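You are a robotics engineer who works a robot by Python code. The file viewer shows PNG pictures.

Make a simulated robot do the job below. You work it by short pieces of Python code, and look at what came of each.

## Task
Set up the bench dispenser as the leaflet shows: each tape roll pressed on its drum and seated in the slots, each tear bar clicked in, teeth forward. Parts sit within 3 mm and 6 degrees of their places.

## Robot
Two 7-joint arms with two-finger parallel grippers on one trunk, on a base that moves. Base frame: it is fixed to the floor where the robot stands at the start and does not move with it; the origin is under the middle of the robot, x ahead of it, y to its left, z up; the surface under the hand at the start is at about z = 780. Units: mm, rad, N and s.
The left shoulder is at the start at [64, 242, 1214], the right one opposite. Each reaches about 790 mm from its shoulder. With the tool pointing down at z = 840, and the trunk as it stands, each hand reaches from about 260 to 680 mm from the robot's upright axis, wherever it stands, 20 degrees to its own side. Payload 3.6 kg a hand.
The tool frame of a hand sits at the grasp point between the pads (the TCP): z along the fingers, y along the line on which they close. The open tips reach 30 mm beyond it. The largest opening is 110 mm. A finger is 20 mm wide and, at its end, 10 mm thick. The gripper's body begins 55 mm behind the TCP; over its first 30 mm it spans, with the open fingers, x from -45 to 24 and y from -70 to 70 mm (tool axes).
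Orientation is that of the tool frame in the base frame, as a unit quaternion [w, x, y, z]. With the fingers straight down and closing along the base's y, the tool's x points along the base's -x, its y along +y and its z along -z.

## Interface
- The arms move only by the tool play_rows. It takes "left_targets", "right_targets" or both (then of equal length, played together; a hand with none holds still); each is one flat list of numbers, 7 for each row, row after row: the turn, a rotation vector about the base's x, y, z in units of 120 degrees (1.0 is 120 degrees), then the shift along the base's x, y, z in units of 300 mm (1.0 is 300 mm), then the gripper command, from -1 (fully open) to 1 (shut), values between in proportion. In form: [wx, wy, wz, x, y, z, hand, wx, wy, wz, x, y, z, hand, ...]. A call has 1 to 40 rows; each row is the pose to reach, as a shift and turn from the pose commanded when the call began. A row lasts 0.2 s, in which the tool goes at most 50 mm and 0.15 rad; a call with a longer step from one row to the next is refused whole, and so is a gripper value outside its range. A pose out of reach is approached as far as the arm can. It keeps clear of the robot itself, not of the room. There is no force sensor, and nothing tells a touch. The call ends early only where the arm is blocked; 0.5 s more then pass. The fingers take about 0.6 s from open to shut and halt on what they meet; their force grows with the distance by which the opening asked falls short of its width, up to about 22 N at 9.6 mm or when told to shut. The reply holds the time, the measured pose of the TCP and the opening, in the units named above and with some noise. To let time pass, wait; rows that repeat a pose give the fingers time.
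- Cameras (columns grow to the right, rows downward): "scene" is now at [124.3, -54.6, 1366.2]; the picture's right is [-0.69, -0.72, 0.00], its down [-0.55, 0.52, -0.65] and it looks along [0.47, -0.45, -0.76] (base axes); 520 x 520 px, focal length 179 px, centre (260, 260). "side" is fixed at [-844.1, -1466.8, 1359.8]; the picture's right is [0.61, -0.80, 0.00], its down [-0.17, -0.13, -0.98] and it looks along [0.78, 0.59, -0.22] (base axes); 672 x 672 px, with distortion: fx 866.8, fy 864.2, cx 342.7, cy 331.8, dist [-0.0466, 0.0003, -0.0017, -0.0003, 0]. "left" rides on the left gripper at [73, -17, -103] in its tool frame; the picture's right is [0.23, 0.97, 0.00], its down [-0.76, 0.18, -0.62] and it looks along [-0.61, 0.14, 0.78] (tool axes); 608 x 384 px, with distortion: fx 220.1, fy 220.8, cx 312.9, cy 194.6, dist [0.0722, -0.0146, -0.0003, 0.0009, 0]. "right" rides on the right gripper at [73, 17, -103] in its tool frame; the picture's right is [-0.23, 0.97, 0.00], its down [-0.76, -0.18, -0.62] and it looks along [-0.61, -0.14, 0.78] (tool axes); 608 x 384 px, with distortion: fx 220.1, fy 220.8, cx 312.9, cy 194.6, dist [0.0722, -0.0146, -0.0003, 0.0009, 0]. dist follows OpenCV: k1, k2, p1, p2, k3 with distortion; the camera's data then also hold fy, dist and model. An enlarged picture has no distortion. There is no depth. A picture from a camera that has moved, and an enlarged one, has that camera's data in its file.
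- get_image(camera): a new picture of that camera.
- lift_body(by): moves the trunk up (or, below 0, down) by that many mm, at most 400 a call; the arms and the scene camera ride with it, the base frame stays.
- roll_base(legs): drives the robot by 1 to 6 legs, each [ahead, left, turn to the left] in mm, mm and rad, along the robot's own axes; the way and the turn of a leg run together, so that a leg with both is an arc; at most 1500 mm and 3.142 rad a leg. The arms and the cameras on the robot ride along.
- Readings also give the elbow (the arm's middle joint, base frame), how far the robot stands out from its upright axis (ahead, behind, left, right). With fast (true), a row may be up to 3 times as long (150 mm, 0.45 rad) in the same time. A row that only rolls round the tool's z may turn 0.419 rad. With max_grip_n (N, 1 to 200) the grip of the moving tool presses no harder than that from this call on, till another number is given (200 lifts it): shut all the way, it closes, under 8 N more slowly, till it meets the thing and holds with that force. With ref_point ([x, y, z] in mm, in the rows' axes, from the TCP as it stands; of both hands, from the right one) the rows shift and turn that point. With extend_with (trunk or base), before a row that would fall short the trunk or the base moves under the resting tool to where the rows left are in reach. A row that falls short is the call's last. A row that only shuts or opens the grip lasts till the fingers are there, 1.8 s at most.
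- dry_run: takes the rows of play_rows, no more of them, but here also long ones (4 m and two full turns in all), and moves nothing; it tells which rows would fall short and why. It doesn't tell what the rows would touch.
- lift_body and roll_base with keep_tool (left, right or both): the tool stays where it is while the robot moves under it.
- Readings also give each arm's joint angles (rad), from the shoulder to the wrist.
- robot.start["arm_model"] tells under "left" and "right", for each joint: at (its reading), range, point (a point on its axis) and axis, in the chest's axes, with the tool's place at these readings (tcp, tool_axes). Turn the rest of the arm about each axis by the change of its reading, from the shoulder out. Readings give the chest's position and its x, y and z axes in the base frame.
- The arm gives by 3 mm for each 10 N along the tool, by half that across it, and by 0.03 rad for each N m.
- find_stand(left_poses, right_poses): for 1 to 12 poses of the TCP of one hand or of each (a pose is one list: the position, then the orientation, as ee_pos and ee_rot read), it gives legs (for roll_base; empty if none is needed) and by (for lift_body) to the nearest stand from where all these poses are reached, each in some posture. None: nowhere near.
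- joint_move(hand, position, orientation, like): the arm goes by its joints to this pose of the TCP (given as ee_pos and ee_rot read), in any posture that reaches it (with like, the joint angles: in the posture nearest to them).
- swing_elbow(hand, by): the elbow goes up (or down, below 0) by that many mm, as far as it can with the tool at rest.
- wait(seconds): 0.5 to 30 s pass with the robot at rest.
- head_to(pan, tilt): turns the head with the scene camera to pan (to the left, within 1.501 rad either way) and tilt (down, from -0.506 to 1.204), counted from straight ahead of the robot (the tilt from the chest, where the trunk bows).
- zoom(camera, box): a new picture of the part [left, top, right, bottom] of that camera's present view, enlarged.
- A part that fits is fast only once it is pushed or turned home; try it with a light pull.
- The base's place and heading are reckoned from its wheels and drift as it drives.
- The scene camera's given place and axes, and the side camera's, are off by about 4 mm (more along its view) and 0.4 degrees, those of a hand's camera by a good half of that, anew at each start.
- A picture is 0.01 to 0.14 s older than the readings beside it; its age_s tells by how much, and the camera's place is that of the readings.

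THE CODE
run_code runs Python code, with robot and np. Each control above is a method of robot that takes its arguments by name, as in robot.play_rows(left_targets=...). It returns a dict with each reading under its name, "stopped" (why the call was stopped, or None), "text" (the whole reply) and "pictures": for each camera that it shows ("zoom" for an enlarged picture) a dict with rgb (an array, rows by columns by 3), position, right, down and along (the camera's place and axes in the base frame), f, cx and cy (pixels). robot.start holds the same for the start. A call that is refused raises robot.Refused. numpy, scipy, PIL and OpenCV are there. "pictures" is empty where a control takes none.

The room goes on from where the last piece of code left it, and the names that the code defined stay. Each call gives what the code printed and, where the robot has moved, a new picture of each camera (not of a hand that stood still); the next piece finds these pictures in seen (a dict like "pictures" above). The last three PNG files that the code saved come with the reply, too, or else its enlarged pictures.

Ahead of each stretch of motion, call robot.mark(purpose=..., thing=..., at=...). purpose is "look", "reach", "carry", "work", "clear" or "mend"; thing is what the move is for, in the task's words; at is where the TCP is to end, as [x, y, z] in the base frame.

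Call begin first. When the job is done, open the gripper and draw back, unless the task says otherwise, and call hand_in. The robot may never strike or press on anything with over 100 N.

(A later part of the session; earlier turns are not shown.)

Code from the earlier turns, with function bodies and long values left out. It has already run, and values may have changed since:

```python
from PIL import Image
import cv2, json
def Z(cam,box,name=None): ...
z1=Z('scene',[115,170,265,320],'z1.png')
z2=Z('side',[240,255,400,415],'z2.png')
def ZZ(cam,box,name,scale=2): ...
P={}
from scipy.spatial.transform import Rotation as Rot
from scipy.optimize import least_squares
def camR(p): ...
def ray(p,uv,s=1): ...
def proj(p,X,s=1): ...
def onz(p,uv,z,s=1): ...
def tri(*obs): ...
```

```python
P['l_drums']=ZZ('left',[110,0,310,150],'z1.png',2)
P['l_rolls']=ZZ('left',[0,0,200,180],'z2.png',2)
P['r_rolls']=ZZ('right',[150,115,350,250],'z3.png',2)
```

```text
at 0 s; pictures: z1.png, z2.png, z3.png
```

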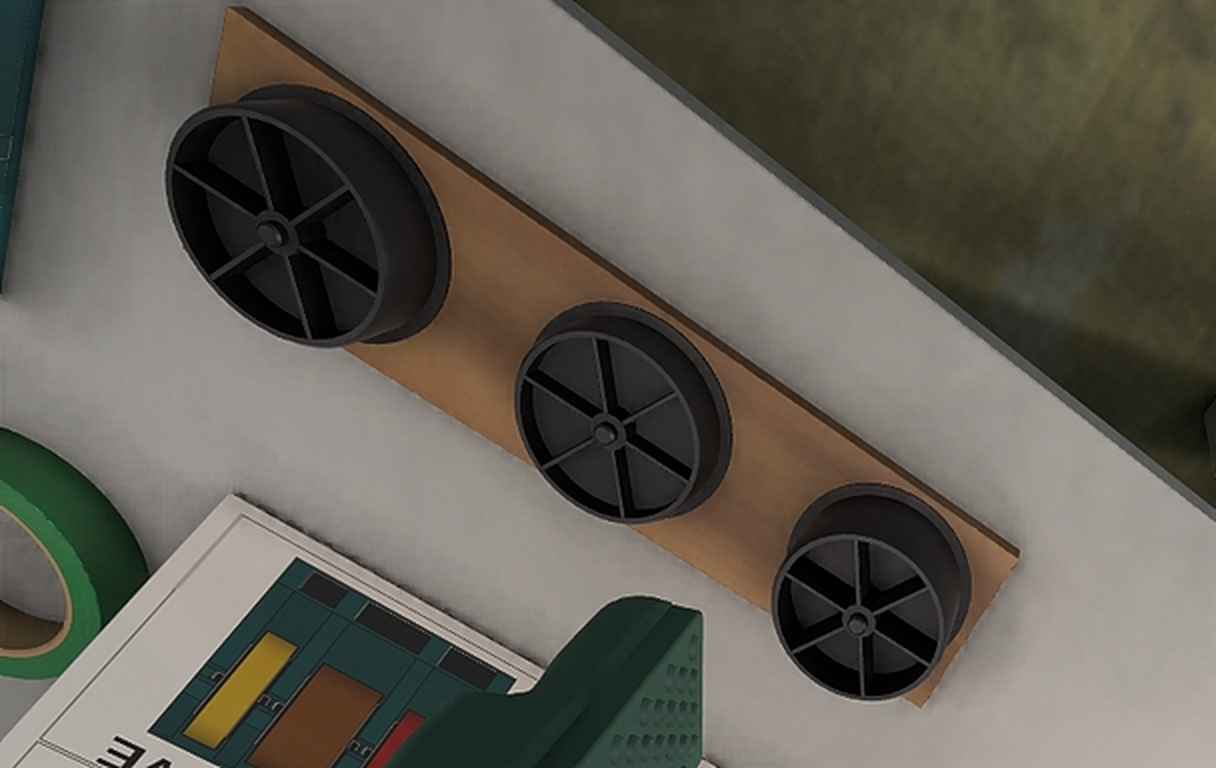

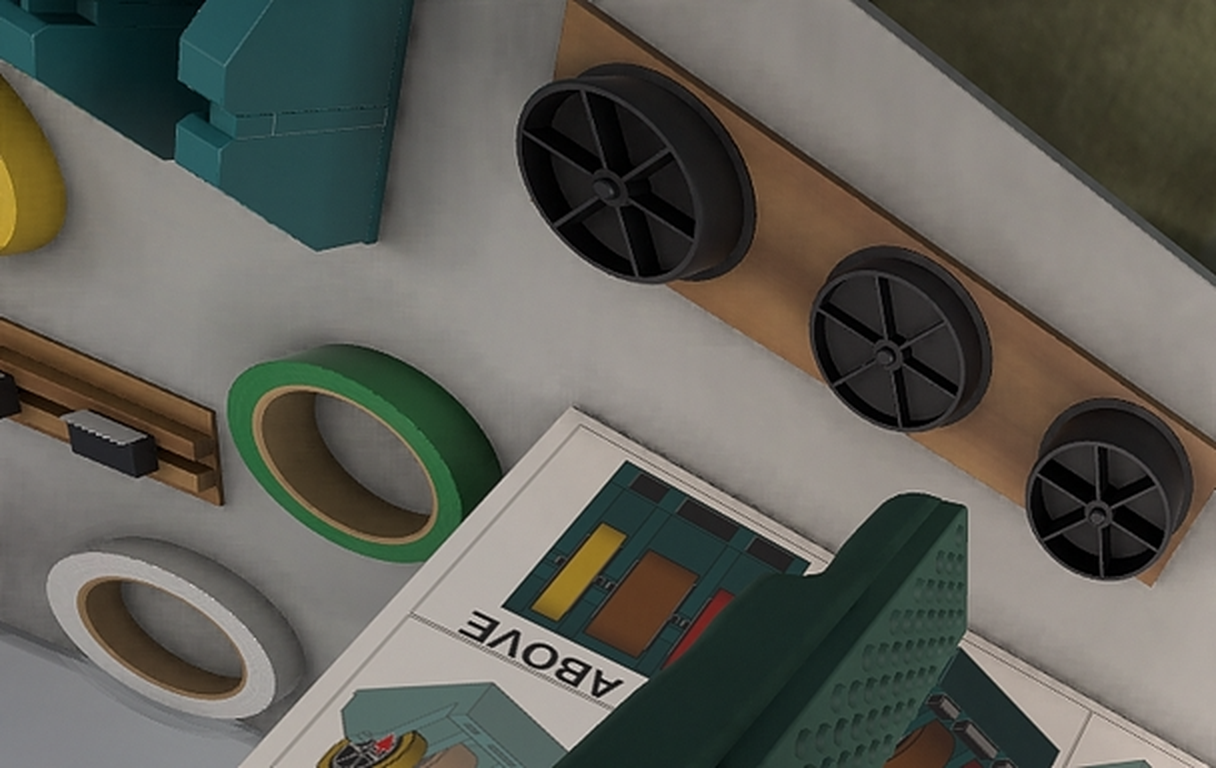

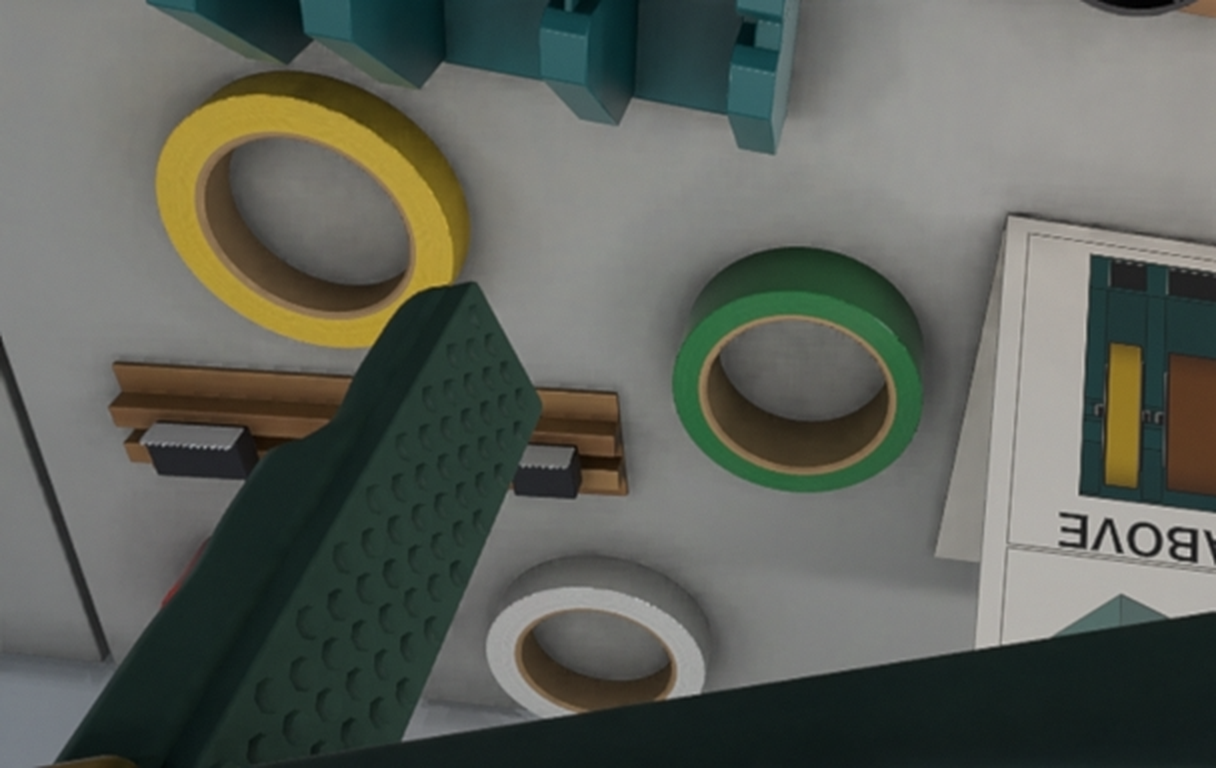

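```python
P['r_leaf']=ZZ('right',[315,150,415,215],'z1.png',2)
P['s_hand']=ZZ('scene',[262,125,362,225],'z2.png',2)
P['d_lhand']=ZZ('side',[80,100,200,220],'z3.png',1.5)
```

```text
at 0 s; pictures: z1.png, z2.png, z3.png
```

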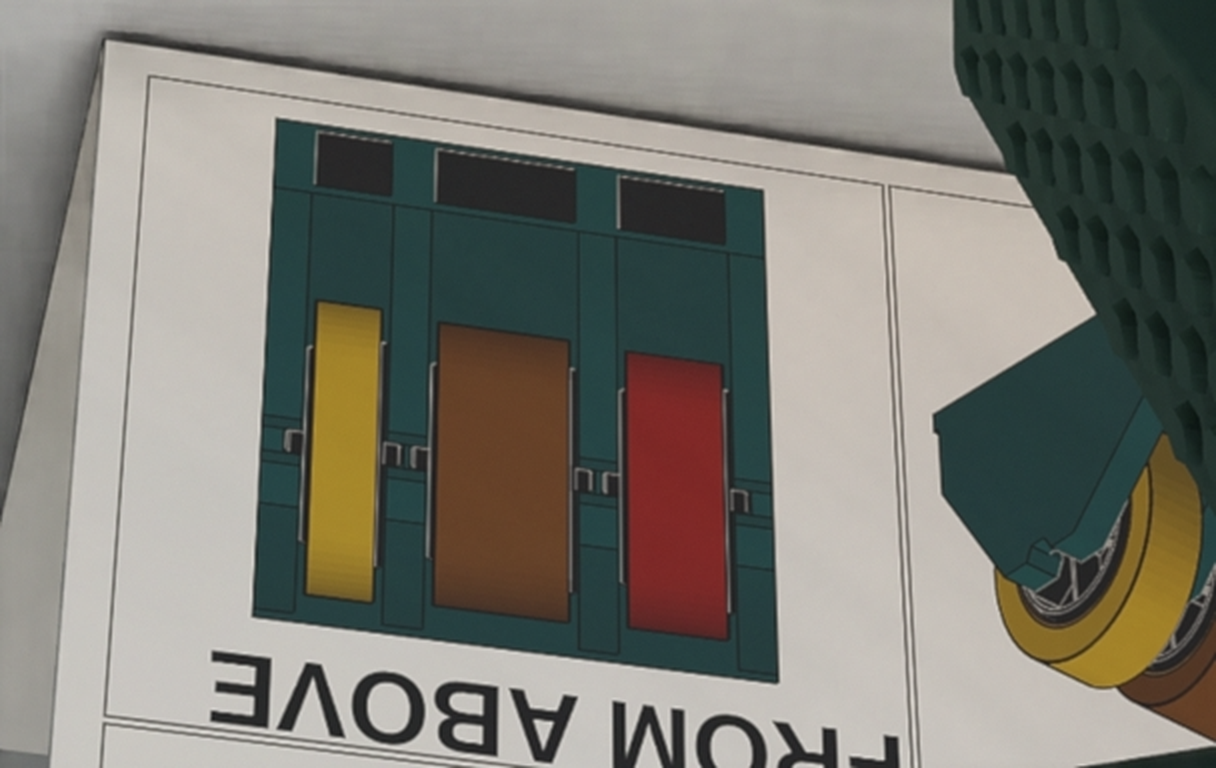

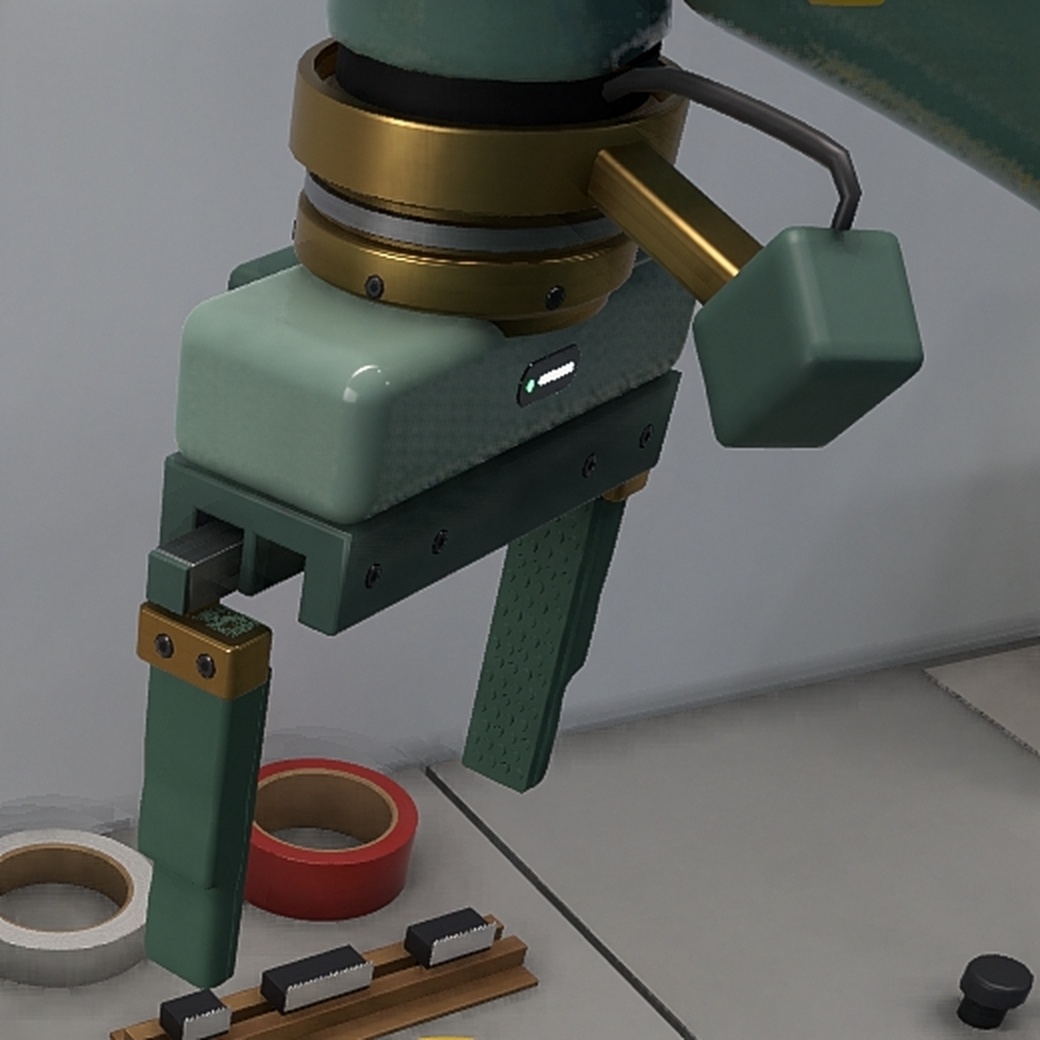

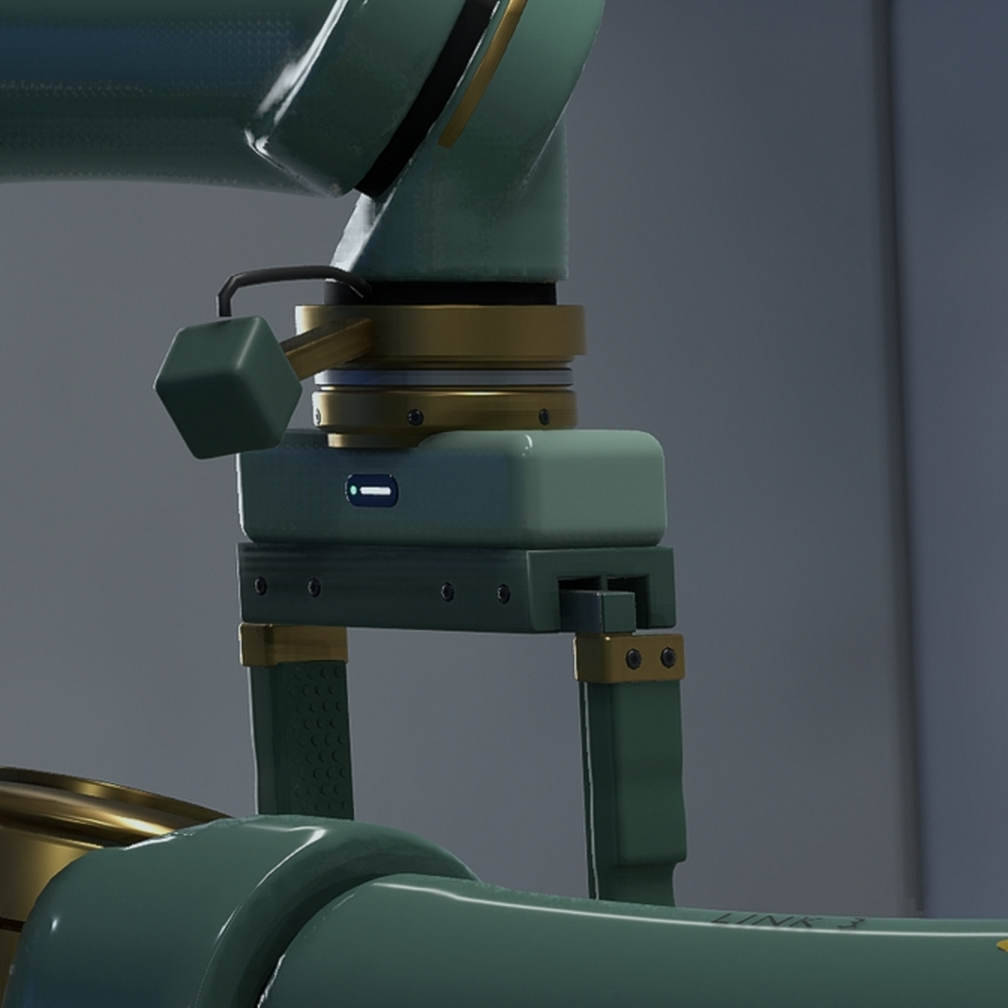

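```python
def q2R(q): return Rot.from_quat([q[1],q[2],q[3],q[0]]).as_matrix()
def R2q(R):
    q=Rot.from_matrix(R).as_quat(); return [float(q[3]),float(q[0]),float(q[1]),float(q[2])]
CAM={'s':'scene','d':'side','r':'right','l':'left'}
SC={'s':2,'d':1.5,'r':2,'l':2}
corr={c:np.zeros(6) for c in 'sdrl'}
def cc(p,c6):
    q=dict(p); R=camR(p); q['position']=np.array(p['position'])+R@c6[:3]
    R2=R@Rot.from_rotvec(c6[3:]).as_matrix(); q['right'],q['down'],q['along']=R2.T; return q
obs={
'big':[('s_drums',157,519),('d_drums',287,181),('r_drums',1037,549),('l_drums',857,626)],
'small':[('s_drums',513,451),('d_drums',482,390),('r_drums',623,455),('l_drums',604,434)],
'mid':[('s_drums',824,333),('d_drums',695,469),('r_drums',239,399),('l_drums',269,235)],
'bFL':[('s_drums',80,765),('r_drums',1156,363),('l_drums',1019,560),('d_drums',59,384)],
'bFR':[('s_drums',982,462),('r_drums',99,159),('l_drums',228,7)],
'lfBR':[('s_drums',735,155),('r_leaf',106,40),('l_drums',233,494),('r_rolls',1008,215)],
'plBR':[('s_drums',655,151),('r_leaf',277,118),('l_drums',297,557)],
'plBL':[('s_drums',428,213),('r_leaf',763,190)],
'plTR':[('l_drums',148,733),('r_leaf',253,615),('d_disp',665,35)],
'rFL':[('s_rolls',397,610),('r_rolls',617,394),('l_rolls',213,411),('d_bars',48,459)],
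'rBL':[('s_rolls',330,531),('r_rolls',628,494),('l_rolls',221,504)],
'rFR':[('s_rolls',821,468),('r_rolls',113,364),('d_bars',750,752)],
'FTL':[('s_disp',389,709),('d_disp',47,389),('r_disp',962,141)],
'BTL':[('s_disp',352,637),('d_disp',135,376),('r_disp',949,259)],
'BTR':[('s_disp',860,491),('d_disp',420,573),('r_disp',259,100)],
'FTR':[('s_disp',911,553),('d_disp',322,590)],
'w1f':[('s_disp',260,407),('r_disp',908,557)],
'w2f':[('s_disp',420,366),('r_disp',717,518)],
'w4fr':[('s_disp',754,276),('r_disp',261,428),('d_disp',668,425)],
'w3fr':[('s_disp',640,307),('r_disp',425,460),('d_disp',590,377)],
}
S0=robot.start
RT0=q2R(S0['right_ee_rot']);pT0=np.array(S0['right_ee_pos'])
fixed=[('s_hand',524,793,[10,-55,30]),('s_hand',464,767,[-10,-55,30]),('r_rolls',473,283,[10,-55,30]),('r_rolls',541,400,[-10,-55,30]),('r_drums',532,592,[10,55,30]),('r_leaf',957,85,[-10,55,30])]
names=list(obs)
X0=np.array([tri(*[(P[k],(u,v),SC[k[0]]) for k,u,v in obs[n]])[0] for n in names])
sig={'s':[3,3,5,.006,.006,.006],'d':[3,3,6,.006,.006,.006],'r':[2,2,3,.004,.004,.004],'l':[2,2,3,.004,.004,.004]}
def res(x,verbose=False):
    c={k:x[6*i:6*i+6]*np.array(sig[k]) for i,k in enumerate('sdrl')}; X=x[24:].reshape(-1,3); r=list(x[:24])
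    Q={k:cc(p,c[k[0]]) for k,p in P.items()}
    for n,Xi in zip(names,X):
        for k,u,v in obs[n]:
            e=proj(Q[k],Xi,SC[k[0]])[0]-(u,v); r+=list(e/1.5)
            if verbose and np.abs(e).max()>2: print(n,k,e)
    for k,u,v,t in fixed:
        e=proj(Q[k],pT0+RT0@np.array(t),SC[k[0]])[0]-(u,v); r+=list(e/7)
        if verbose: print('fix',k,e)
    return np.array(r)
s=least_squares(res,np.r_[np.zeros(24),X0.ravel()],loss='soft_l1')
res(s.x,True)
for i,k in enumerate('sdrl'):
    corr[k]=s.x[6*i:6*i+6]*np.array(sig[k]); print(k,corr[k][:3],np.degrees(corr[k][3:]))
XX=dict(zip(names,s.x[24:].reshape(-1,3)))
for n in names: print(n,XX[n])
```

```text
FTL s_disp [ 2.68 -0.17]
fix s_hand [-0.12 -2.36]
fix s_hand [-3.82 -6.53]
fix r_rolls [ 2.39 -3.6 ]
fix r_rolls [5.36 9.79]
fix r_drums [-0.89 -3.22]
fix r_leaf [-1.81 -0.34]
s [-2.68  0.23 -2.34] [-0.13 -0.29 -0.11]
d [ 0.76 -0.84 -1.01] [-0.22  0.31  0.  ]
r [ 2.56 -1.13  0.56] [-0.15  0.12  0.13]
l [-3.37  0.85  2.56] [-0.1   0.05 -0.42]
big [ 488.33 -120.23  847.93]
small [ 443.13 -229.26  823.96]
mid [ 398.24 -338.08  836.17]
bFL [465.41 -59.86 789.41]
bFR [ 339.35 -364.25  789.34]
lfBR [ 520.56 -406.27  782.2 ]
plBR [ 538.12 -376.42  794.4 ]
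plBL [ 576.03 -285.25  794.78]
plTR [ 585.77 -396.3   883.57]
rFL [ 568.55 -595.25  781.2 ]
rBL [ 623.3  -611.77  782.71]
rFR [ 502.94 -804.17  781.33]
FTL [ 288.4  -402.23  844.76]
BTL [ 312.75 -413.71  844.77]
BTR [ 238.22 -578.25  844.18]
FTR [ 213.46 -566.71  844.46]
w1f [ 379.38 -443.76  873.43]
w2f [ 356.23 -494.66  872.85]
w4fr [ 304.96 -608.41  872.41]
w3fr [ 322.84 -568.54  872.66]
at 0 s; pictures: none, as the robot has not moved
```

```python
from scipy.ndimage import map_coordinates, gaussian_filter
def C(k): return cc(P[k],corr[k[0]])
def edge_snap(img,pts,nrm,rng):
    t=np.arange(-rng,rng+.01,.25)
    xs=pts[:,0,None]+nrm[:,0,None]*t-.5; ys=pts[:,1,None]+nrm[:,1,None]*t-.5
    v=np.stack([map_coordinates(img[...,c],[ys,xs],order=1,mode='nearest') for c in range(3)],-1)
    g=np.linalg.norm(v[:,4:]-v[:,:-4],axis=-1); tt=t[2:-2]
    i=g.argmax(1); ok=(i>0)&(i<len(tt)-1)
    i2=np.clip(i,1,len(tt)-2); a,b,c=[g[np.arange(len(g)),i2+j] for j in(-1,0,1)]
    off=tt[i2]+.25*np.clip((a-c)/(2*(a-2*b+c)-1e-9),-1,1)
    H,W=img.shape[:2]; ok&=(pts[:,0]>3)&(pts[:,0]<W-3)&(pts[:,1]>3)&(pts[:,1]<H-3)
    return off,ok,g.max(1)
def prep(p,gam=0.6): return gaussian_filter((p['rgb']/255.)**gam*255,(0.7,0.7,0))
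def fit_edges(model,x0,views,rngs=(6,4,2.5,2),prior=None,gmin=3,fs=0.4):
    # model(x,key)-> (pts Nx3, pts2 Nx3 a little along the curve)
    x=np.array(x0,float); imgs={k:prep(p) for k,p in views.items()}
    for rng in rngs:
        T={}
        for k,p in views.items():
            A,B=model(x,k); a=proj(p,A); b=proj(p,B); t=b-a; t/=np.linalg.norm(t,axis=1)[:,None]+1e-12
            n=np.stack([-t[:,1],t[:,0]],1); off,ok,g=edge_snap(imgs[k],a,n,rng); ok&=g>gmin
            T[k]=(a+n*off[:,None],n,ok)
        def f(x):
            r=[(((proj(p,model(x,k)[0])-T[k][0])*T[k][1]).sum(1))[T[k][2]] for k,p in views.items()]
            if prior is not None: r.append(prior(x))
            return np.concatenate(r)
        s=least_squares(f,x,loss='cauchy',f_scale=fs,x_scale='jac'); x=s.x
    r=f(x); return x,(np.median(np.abs(r)),np.mean(np.abs(r)<.7),len(r))
def circ(c,r,a0=0,a1=360,n=72,R=np.eye(3)):
    a=np.radians(np.linspace(a0,a1,n)); f=lambda a:np.array(c)+(np.stack([r*np.cos(a),r*np.sin(a),0*a],1))@R.T
    return f(a),f(a+.01)
def cat(*L): return np.concatenate([l[0] for l in L]),np.concatenate([l[1] for l in L])
def overlay(p,pts,name,s=2,col=(255,0,255),crop=None):
    im=cv2.resize((255*(p['rgb']/255.)**.75).astype(np.uint8),None,fx=s,fy=s,interpolation=cv2.INTER_CUBIC)
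    for u,v in proj(p,pts,s):
        if abs(u)<1e4 and abs(v)<1e4: cv2.circle(im,(int(round((u-.5)*16)),int(round((v-.5)*16))),14,col,-1,cv2.LINE_AA,4)
    if crop: im=im[crop[1]:crop[3],crop[0]:crop[2]]
    if name: Image.fromarray(im).save(name)
    return im
def rollmodel(w,views,ri=False):
    def m(x,k):
        p=views[k]; a=np.degrees(np.arctan2(p['position'][1]-x[1],p['position'][0]-x[0]))
        return cat(circ(x[:3],x[3]),circ([x[0],x[1],x[2]-w],x[3],a-80,a+80,36))
    return m
RL={}
for n,a,b,w,ks in [('yel',(738,622),(335,558),24,['s_rolls','d_rolls','r_rolls']),('red',(575,274),(836,469),36,['s_rolls','d_rolls']),('green',(252,652),(162,392),36,['s_rolls','d_rolls','r_rolls','l_rolls'])]:
    X=tri((C('s_rolls'),a,2),(C('d_rolls'),b,1.5))[0]; V={k:C(k) for k in ks}
    x,q=fit_edges(rollmodel(w,V),[*X,54 if n=='yel' else 51],V); print(n,X,x,q); RL[n]=x
V={'d':C('d_rolls')}
X=onz(V['d'],(150,171),828,1.5)
x,q=fit_edges(rollmodel(48,V),[*X,50],V,prior=lambda x:np.array([(x[2]-827.7)*20])); print('brown',X,x,q); RL['brown']=x
pts=np.concatenate([np.r_[circ(x[:3],x[3])[0],circ([x[0],x[1],779.7],x[3])[0]] for x in RL.values()])
overlay(C('s_rolls'),pts,'z1.png');overlay(C('d_rolls'),pts,'z2.png',1.5);overlay(C('r_rolls'),pts,'z3.png');
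```

```text
yel [ 453.95 -670.86  801.44] [ 454.   -671.16  802.12   54.68] (np.float64(0.3797381273324073), np.float64(0.8445945945945946), 296)
red [ 651.31 -803.91  813.91] [ 652.51 -803.4   813.95   51.52] (np.float64(0.3731456304642186), np.float64(0.75), 184)
green [ 566.23 -506.3   813.41] [ 566.73 -506.5   813.85   51.72] (np.float64(0.36386038884626404), np.float64(0.8134328358208955), 402)
brown [ 854.   -300.61  828.  ] [ 855.62 -301.18  827.7    52.24] (np.float64(0.22535427361267182), np.float64(0.8382352941176471), 68)
at 0 s; pictures: z1.png, z2.png, z3.png
```

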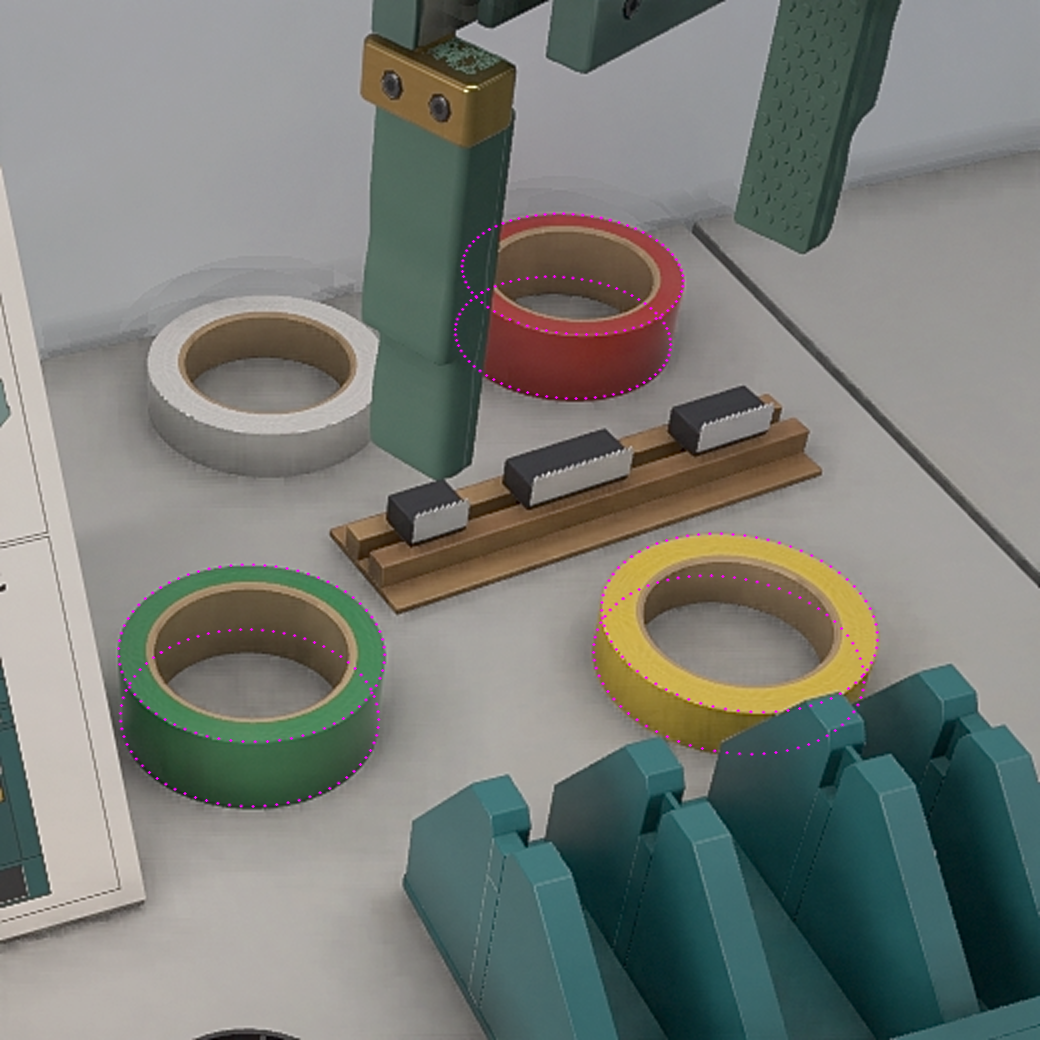

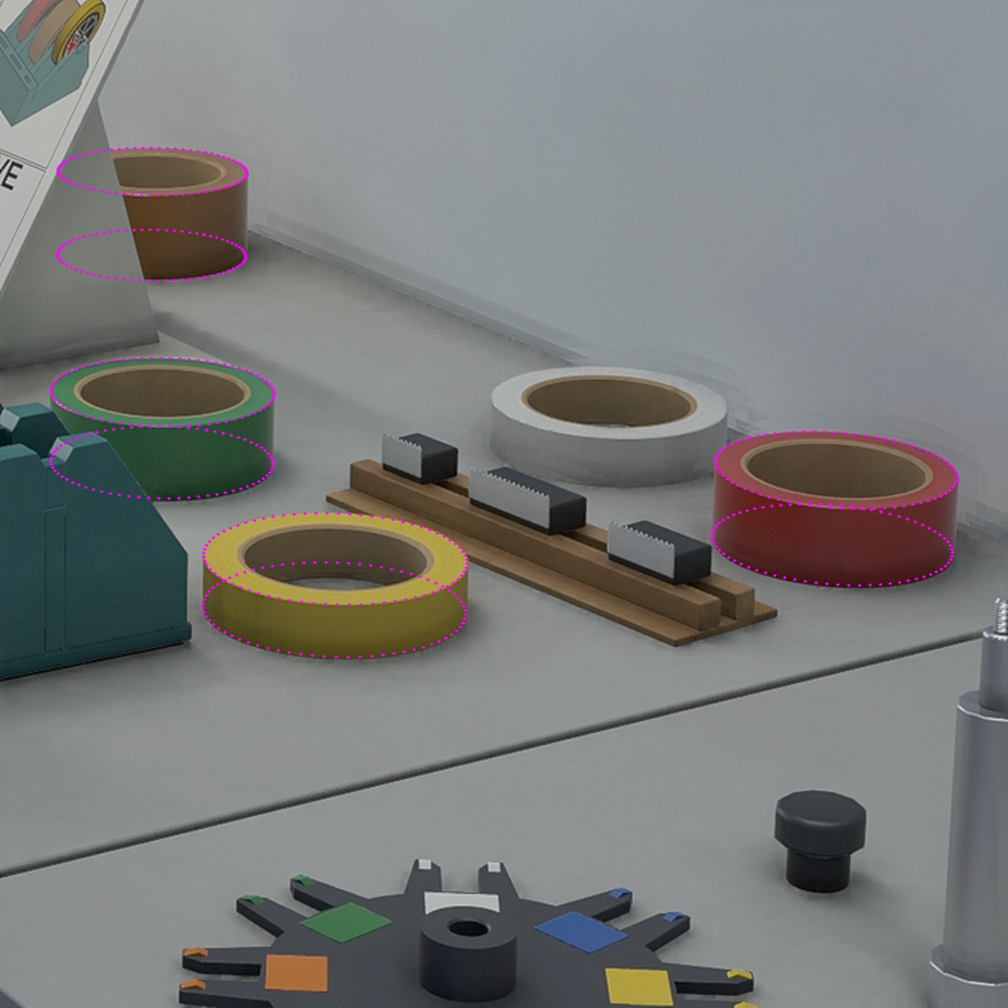

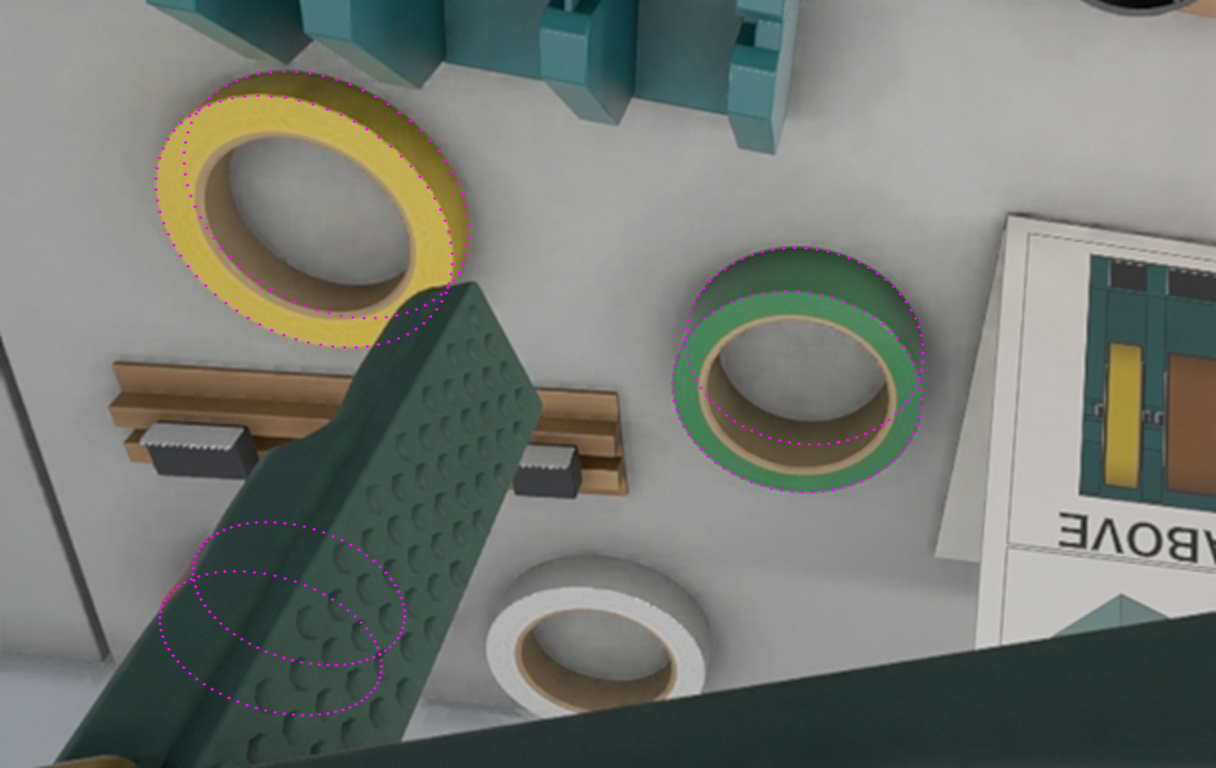

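```python
TZ=778.0
e1=onz(C('s_drums'),(0,1003),TZ,2); e2=onz(C('s_disp'),(1040,700),TZ,2)
vb=(e1-e2)/np.linalg.norm(e1-e2); ub=np.array([vb[1],-vb[0],0]); ang=np.arctan2(ub[1],ub[0]); print('bench angle',np.degrees(ang),ang)
Bm=np.array([ub,vb,[0,0,1]]).T
def B(X): return np.array(X)@Bm
def iB(X): return Bm@np.array(X,float)
print('edge',B(e1),B(e2))
print('wall',B(onz(C('s_rolls'),(695,226),TZ,2)),B(onz(C('s_rolls'),(50,356),TZ,2)),B(onz(C('d_rolls'),(250,232),TZ,1.5)),B(onz(C('r_rolls'),(106,660),TZ,2)))
c1=cc(z1,corr['s']);c2=cc(z2,corr['d'])
print('leaf top',B(tri((c1,(443,42),1),(c2,(630,147),1))[0]),B(tri((c1,(19,118),1),(c2,(244,45),1))[0]))
print('leaf bot',B(XX['lfBR']),B(onz(c1,(138,394),782)))
print('stand back',B(onz(c2,(590,596),TZ)),B(onz(C('r_rolls'),(934,556),TZ,2)))
for n in XX: print(n,B(XX[n]))
V={'d':C('d_rolls')}
RL['brown'],q=fit_edges(rollmodel(48,V),[862,-296,826,52],V,prior=lambda x:np.array([(x[2]-826)*20]))
for n in RL: print(n,RL[n],B(RL[n][:3]))
print('white',B(tri((C('s_rolls'),(268,362),2),(C('d_rolls'),(608,401),1.5))[0]))
def toolR(zdir,xhint):
    z=np.array(zdir,float);z/=np.linalg.norm(z);x=np.array(xhint,float);x-=z*(x@z);x/=np.linalg.norm(x);return np.array([x,np.cross(z,x),z]).T
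def pose(pb,Rb): return [float(v) for v in iB(pb)]+R2q(Bm@Rb)
bb=B(RL['brown'][:3]); rb=B(RL['red'][:3])
for nm,pb,Rb in [('brown vert',bb+[0,0,8],toolR([0,0,-1],[-1,0,0])),('red vert',rb+[0,0,8],toolR([0,0,-1],[-1,0,0])),('red45',rb+[-14,0,0],toolR([1,0,-1],[-1,0,0])),('brown side',bb+[0,-14,0],toolR([0,1,-1],[0,1,0])),('brown 20',bb+[0,0,8],toolR([.36,0,-1],[-1,0,0]))]:
    for h in('left','right'):
        r=robot.find_stand(**{h+'_poses':[pose(pb,Rb)]}); print(nm,h,r['text'])
```

```text
bench angle -23.11271937770088 -0.40339305223037525
edge [387.79 162.26 778.  ] [ 387.79 -493.68  778.  ]
wall [ 982.61 -592.92  778.  ] [ 988.36 -246.68  778.  ] [982.53  76.41 778.  ] [ 984.82 -593.43  778.  ]
leaf top [ 786.75 -168.78 1043.71] [ 782.52  249.9  1042.91]
leaf bot [ 638.25 -169.32  782.2 ] [636.98 252.57 782.  ]
stand back [822.97 -79.31 778.  ] [ 832.93 -167.5   778.  ]
big [496.33  81.11 847.93]
small [497.56 -36.92 823.96]
mid [ 498.99 -154.62  836.17]
bFL [451.55 127.63 789.41]
bFR [ 455.09 -201.8   789.34]
lfBR [ 638.25 -169.32  782.2 ]
plBR [ 642.69 -134.97  794.4 ]
plBL [641.77 -36.24 794.78]
plTR [ 694.31 -134.55  883.57]
rFL [ 756.57 -324.29  781.2 ]
rBL [ 813.41 -318.    782.71]
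rFR [ 778.24 -542.2   781.33]
FTL [ 423.14 -256.74  844.76]
BTL [ 450.04 -257.74  844.77]
BTR [ 446.08 -438.32  844.18]
FTR [ 418.78 -437.43  844.46]
w1f [ 523.13 -259.22  873.43]
w2f [ 521.81 -315.12  872.85]
w4fr [ 519.31 -439.87  872.41]
w3fr [ 520.1  -396.18  872.66]
yel [ 454.   -671.16  802.12   54.68] [ 681.02 -439.07  802.12]
red [ 652.51 -803.4   813.95   51.52] [ 915.5  -482.77  813.95]
green [ 566.73 -506.5   813.85   51.72] [ 720.06 -243.38  813.85]
brown [ 861.06 -297.5   826.     52.43] [908.73  64.38 826.  ]
white [ 914.25 -328.61  801.92]
brown vert left legs: [[225.0, -75.0, 0.0], [0.0, 0.0, -1.047]]
by: -100.0
brown vert right legs: [[300.0, -75.0, 0.0], [0.0, 0.0, 0.262]]
by: 0.0
red vert left legs: [[75.0, -375.0, 0.0], [0.0, 0.0, -1.571]]
by: -100.0
red vert right legs: [[225.0, -225.0, 0.0]]
by: -100.0
red45 left legs: [[75.0, -375.0, 0.0], [0.0, 0.0, -1.047]]
by: -100.0
red45 right legs: [[150.0, -150.0, 0.0]]
by: -100.0
brown side left legs: [[225.0, -150.0, 0.0], [0.0, 0.0, -1.047]]
by: -100.0
brown side right legs: [[225.0, -75.0, 0.0], [0.0, 0.0, 0.262]]
by: -100.0
brown 20 left legs: [[225.0, -150.0, 0.0], [0.0, 0.0, -0.524]]
by: -100.0
brown 20 right legs: [[300.0, -75.0, 0.0]]
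by: 0.0
at 0 s; pictures: scene, side
```

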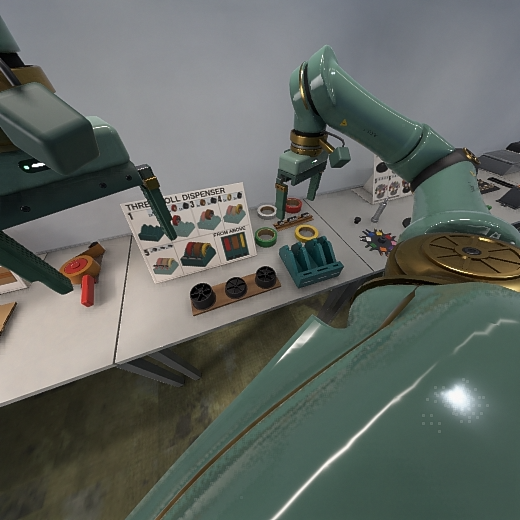

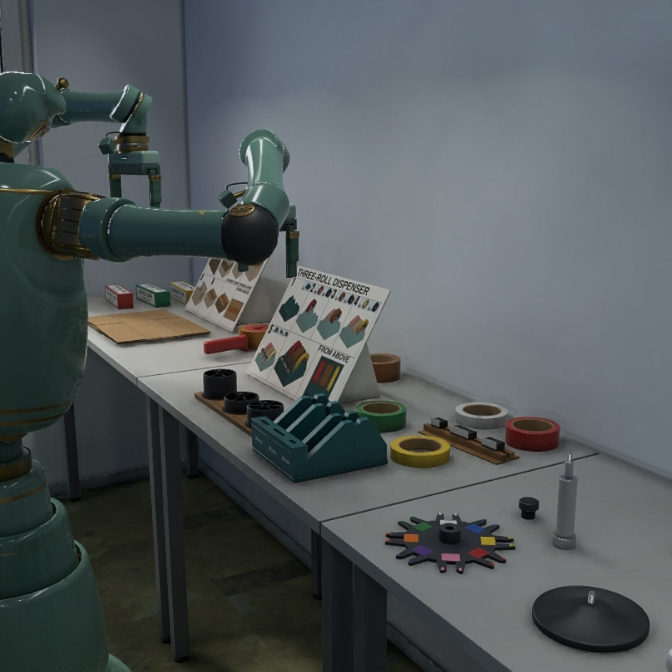

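```python
r=robot.get_image(camera='side'); pd=cc(r['pictures']['side'],corr['d'])
im=(255*(pd['rgb']/255.)**.6).astype(np.uint8)
im=cv2.resize(im[0:672,0:400],None,fx=2,fy=2,interpolation=cv2.INTER_CUBIC)
for z in range(300,1500,100):
    for rr,col in((0,(255,255,0)),(100,(255,0,0)),(150,(0,255,0)),(200,(0,255,255)),(270,(255,0,255))):
        d=np.array([1466.8,-844.1,0]);d/=np.linalg.norm(d)
        u,v=proj(pd,d*rr+[0,0,z],2)[0]; cv2.circle(im,(int(u),int(v)),3,col,-1)
    cv2.putText(im,str(z),(int(u)+6,int(v)),0,.5,(255,255,255),1)
Image.fromarray(im).save('z1.png')
print(B(onz(pd,(180,660),0)),B(onz(pd,(166,642),0)))
ps=cc(robot.get_image(camera='scene')['pictures']['scene'],corr['s'])
print(B(onz(ps,(115,364),TZ)),B(onz(ps,(131,236),TZ)),B(onz(ps,(198,379),0)),B(onz(ps,(183,386),0)))
print(B(onz(pd,(322,521),TZ)),B(onz(pd,(139,377),TZ)))
```

```text
[441.49 298.9    0.  ] [436.84 399.05   0.  ]
[384.86 359.38 778.  ] [978.95 367.73 778.  ] [433.98 318.58   0.  ] [429.24 411.99   0.  ]
[ 392.17 -589.18  778.  ] [392.64 359.01 778.  ]
at 0 s; pictures: z1.png
```

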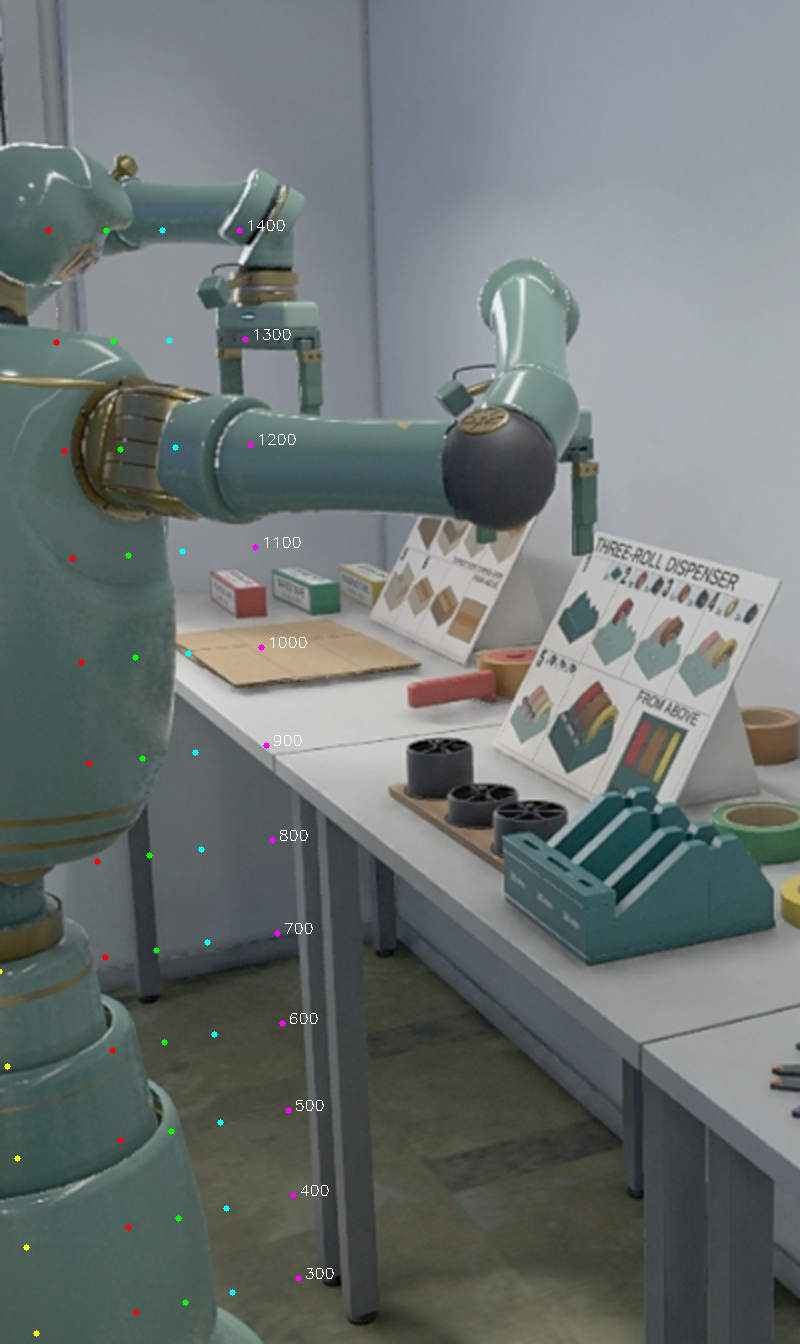

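```python
def row(p0,R0,p,R,g):
    return list(Rot.from_matrix(R@R0.T).as_rotvec()/np.radians(120))+list((np.array(p)-p0)/300)+[g]
pL=np.array(S0['left_ee_pos']);RLh=q2R(S0['left_ee_rot'])
Rd=toolR([0,0,-1],[-1,0,0])
for x,z in [(600,836),(640,836),(680,836),(720,836),(760,836),(800,836),(860,836),(900,836),(900,600),(700,500)]:
    r=robot.dry_run(left_targets=[float(v) for v in row(pL,RLh,[x,242,z],Rd,-1)])
    print(x,z,r['text'][:500].replace('\n',' | '))
print(r.keys())
```

```text
600 836 every row is in reach
640 836 every row is in reach
680 836 left hand would fall short: row 1 (row 1: the arm is stretched; short by 55.0 mm and 0.0 rad; the last pose is in reach with the trunk moved by -200.0 mm; with extend_with the robot looks for a place from which the rows are in reach)
720 836 left hand would fall short: row 1 (row 1: the arm is stretched; short by 107.0 mm and 0.0 rad; the last pose is in reach with the trunk moved by -250.0 mm; with extend_with the robot looks for a place from which the rows are in reach)
760 836 left hand would fall short: row 1 (row 1: the arm is stretched; short by 157.0 mm and 0.0 rad; the last pose is in reach with the trunk moved by -250.0 mm; with extend_with the robot looks for a place from which the rows are in reach)
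800 836 left hand would fall short: row 1 (row 1: the arm is stretched; short by 205.0 mm and 0.0 rad; no clear posture reaches the last pose from here; it does with the base 100.0 mm ahead and 0.0 to the left and the trunk moved by -300.0; with extend_with the robot looks for a place from which the rows are in reach)
860 836 left hand would fall short: row 1 (row 1: the arm is stretched; short by 276.0 mm and 0.0 rad; no clear posture reaches the last pose from here; it does with the base 200.0 mm ahead and 0.0 to the left and the trunk moved by -150.0; with extend_with the robot looks for a place from which the rows are in reach)
900 836 left hand would fall short: row 1 (row 1: the arm is stretched; short by 324.0 mm and 0.0 rad; no clear posture reaches the last pose from here; it does with the base 200.0 mm ahead and 0.0 to the left and the trunk moved by -300.0; with extend_with the robot looks for a place from which the rows are in reach)
900 600 left hand would fall short: row 1 (row 1: the arm is stretched; short by 413.0 mm and 0.0 rad; no clear posture reaches the last pose from here; it does with the base 200.0 mm ahead and 0.0 to the left and the trunk moved by -300.0; with extend_with the robot looks for a place from which the rows are in reach)
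700 500 left hand would fall short: row 1 (row 1: the arm is stretched; short by 273.0 mm and 0.0 rad; the last pose is in reach with the trunk moved by -300.0 mm; with extend_with the robot looks for a place from which the rows are in reach)
dict_keys(['stopped', 'text', 'left hand would fall short', 'pictures'])
at 0 s; pictures: scene, side
```

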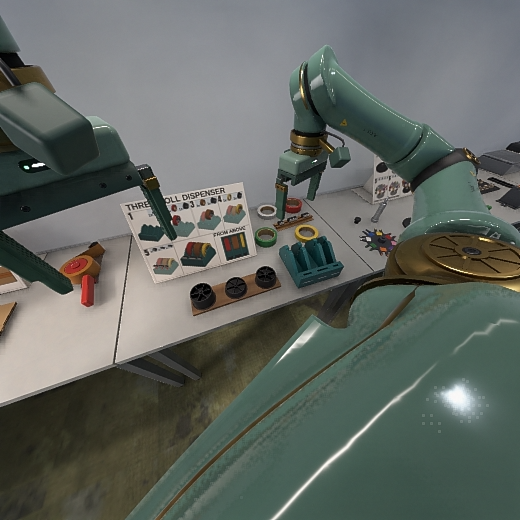

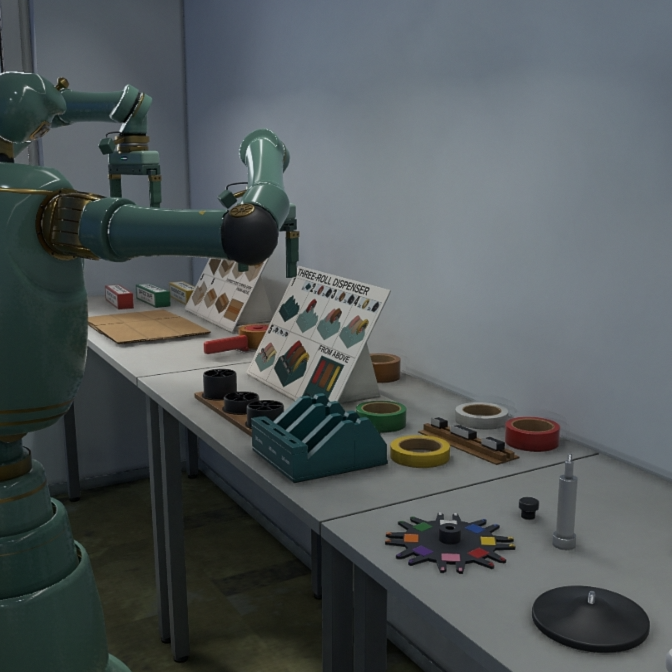

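```python
# dispenser frame: origin front-left-top corner's foot; a = depth (to the back), b = to the left (negative to the right), z absolute
dv=(XX['FTL']-XX['FTR']+XX['BTL']-XX['BTR']); dv[2]=0; dv/=np.linalg.norm(dv); du=np.array([dv[1],-dv[0],0])
Dm=np.array([du,dv,[0,0,1]]).T; Do=XX['FTL']*[1,1,0]; print('disp angle',np.degrees(np.arctan2(du[1],du[0])))
def D(X): return (np.array(X)-Do)@Dm
def onplane(p,uv,s,n,X0):
    o,d=ray(p,uv,s); return o+d*((X0-o)@n)/(d@n)
cd=C('d_disp');cr=C('r_disp');cs=C('s_disp')
print('right face profile')
for uv in [(322,590),(420,573),(420,617),(423,663),(668,425),(727,416),(737,432),(765,428),(775,407),(830,397),(950,566),(950,672),(956,675),(956,693),(737,498),(765,494),(737,712),(765,707),(326,795),(328,822),(358,584),(383,580),(358,626),(383,623)]:
    print(uv,D(onplane(cd,uv,1.5,dv,XX['FTR'])))
print('wall tops')
for uv in [(261,428),(314,434),(272,483),(323,489),(425,460),(476,466),(431,515),(480,521),(671,511),(717,518),(670,565),(715,571),(863,550),(908,557),(860,602),(902,607),(284,543),(335,548),(438,574),(488,580),(668,619),(713,625),(852,654),(894,659),(293,596),(338,602),(444,625),(489,631),(669,668),(713,673),(850,701),(891,706)]:
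    print(uv,D(onz(cr,uv,872.8,2)))
print('pockets')
for uv in [(320,35),(408,58),(325,69),(410,89),(499,78),(678,121),(501,109),(678,151),(765,143),(890,175),(764,173),(889,204)]:
    print(uv,D(onz(cr,uv,844.5,2)))
P['r_slot']=ZZ('right',[158,70,298,135],'z1.png',2)
P['d_dr2']=ZZ('side',[200,345,290,435],'z2.png',1.5)
P['s_dr2']=ZZ('scene',[215,250,295,330],'z3.png',2)
```

```text
disp angle -24.431760963755565
right face profile
(322, 590) [  -0.22 -180.74  844.44]
(420, 573) [  27.5  -180.74  844.13]
(420, 617) [  27.4  -180.74  832.22]
(423, 663) [  28.15 -180.74  819.57]
(668, 425) [  99.85 -180.74  872.21]
(727, 416) [ 117.5  -180.74  871.83]
(737, 432) [ 120.53 -180.74  866.93]
(765, 428) [ 128.99 -180.74  866.66]
(775, 407) [ 131.99 -180.74  871.99]
(830, 397) [ 148.76 -180.74  872.07]
(950, 566) [ 186.74 -180.74  818.16]
(950, 672) [ 187.18 -180.74  787.73]
(956, 675) [ 189.1  -180.74  786.51]
(956, 693) [ 189.18 -180.74  781.31]
(737, 498) [ 120.62 -180.74  848.65]
(765, 494) [ 129.11 -180.74  848.33]
(737, 712) [ 120.91 -180.74  788.7 ]
(765, 707) [ 129.47 -180.74  788.5 ]
(326, 795) [   0.2  -180.74  788.89]
(328, 822) [   0.67 -180.74  781.42]
(358, 584) [   9.9  -180.74  844.26]
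(383, 580) [  16.97 -180.74  844.09]
(358, 626) [   9.78 -180.74  832.96]
(383, 623) [  16.86 -180.74  832.5 ]
wall tops
(261, 428) [ 100.55 -180.95  872.8 ]
(314, 434) [  99.3  -166.76  872.8 ]
(272, 483) [ 115.29 -180.91  872.8 ]
(323, 489) [ 114.16 -166.9   872.8 ]
(425, 460) [ 100.32 -137.22  872.8 ]
(476, 466) [  99.16 -123.24  872.8 ]
(431, 515) [ 115.58 -137.42  872.8 ]
(480, 521) [ 114.54 -123.63  872.8 ]
(671, 511) [100.82 -69.02 872.8 ]
(717, 518) [100.19 -55.89 872.8 ]
(670, 565) [116.59 -69.37 872.8 ]
(715, 571) [115.76 -56.19 872.8 ]
(863, 550) [100.98 -13.35 872.8 ]
(908, 557) [100.4   -0.05 872.8 ]
(860, 602) [116.6  -12.81 872.8 ]
(902, 607) [115.62  -0.12 872.8 ]
(284, 543) [ 132.3  -180.87  872.8 ]
(335, 548) [ 130.88 -166.39  872.8 ]
(438, 574) [ 132.86 -137.49  872.8 ]
(488, 580) [ 131.78 -122.98  872.8 ]
(668, 619) [133.31 -70.05 872.8 ]
(713, 625) [132.51 -56.49 872.8 ]
(852, 654) [133.37 -13.77 872.8 ]
(894, 659) [132.42  -0.74 872.8 ]
(293, 596) [ 148.29 -181.3   872.8 ]
(338, 602) [ 147.55 -168.26  872.8 ]
(444, 625) [ 148.65 -137.56  872.8 ]
(489, 631) [ 147.9  -124.18  872.8 ]
(669, 668) [149.15 -69.83 872.8 ]
(713, 673) [148.11 -56.23 872.8 ]
(850, 701) [149.02 -13.05 872.8 ]
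(891, 706) [148.15   0.01 872.8 ]
pockets
(320, 35) [  10.06 -162.72  844.5 ]
(408, 58) [  10.47 -141.51  844.5 ]
(325, 69) [  16.95 -162.68  844.5 ]
(410, 89) [  16.93 -141.86  844.5 ]
(499, 78) [  10.09 -119.09  844.5 ]
(678, 121) [ 10.13 -73.89 844.5 ]
(501, 109) [  16.61 -119.16  844.5 ]
(678, 151) [ 16.65 -73.89 844.5 ]
(765, 143) [ 10.39 -51.32 844.5 ]
(890, 175) [ 10.85 -18.14 844.5 ]
(764, 173) [ 17.02 -51.3  844.5 ]
(889, 204) [ 17.36 -17.72 844.5 ]
at 0 s; pictures: z1.png, z2.png, z3.png
```

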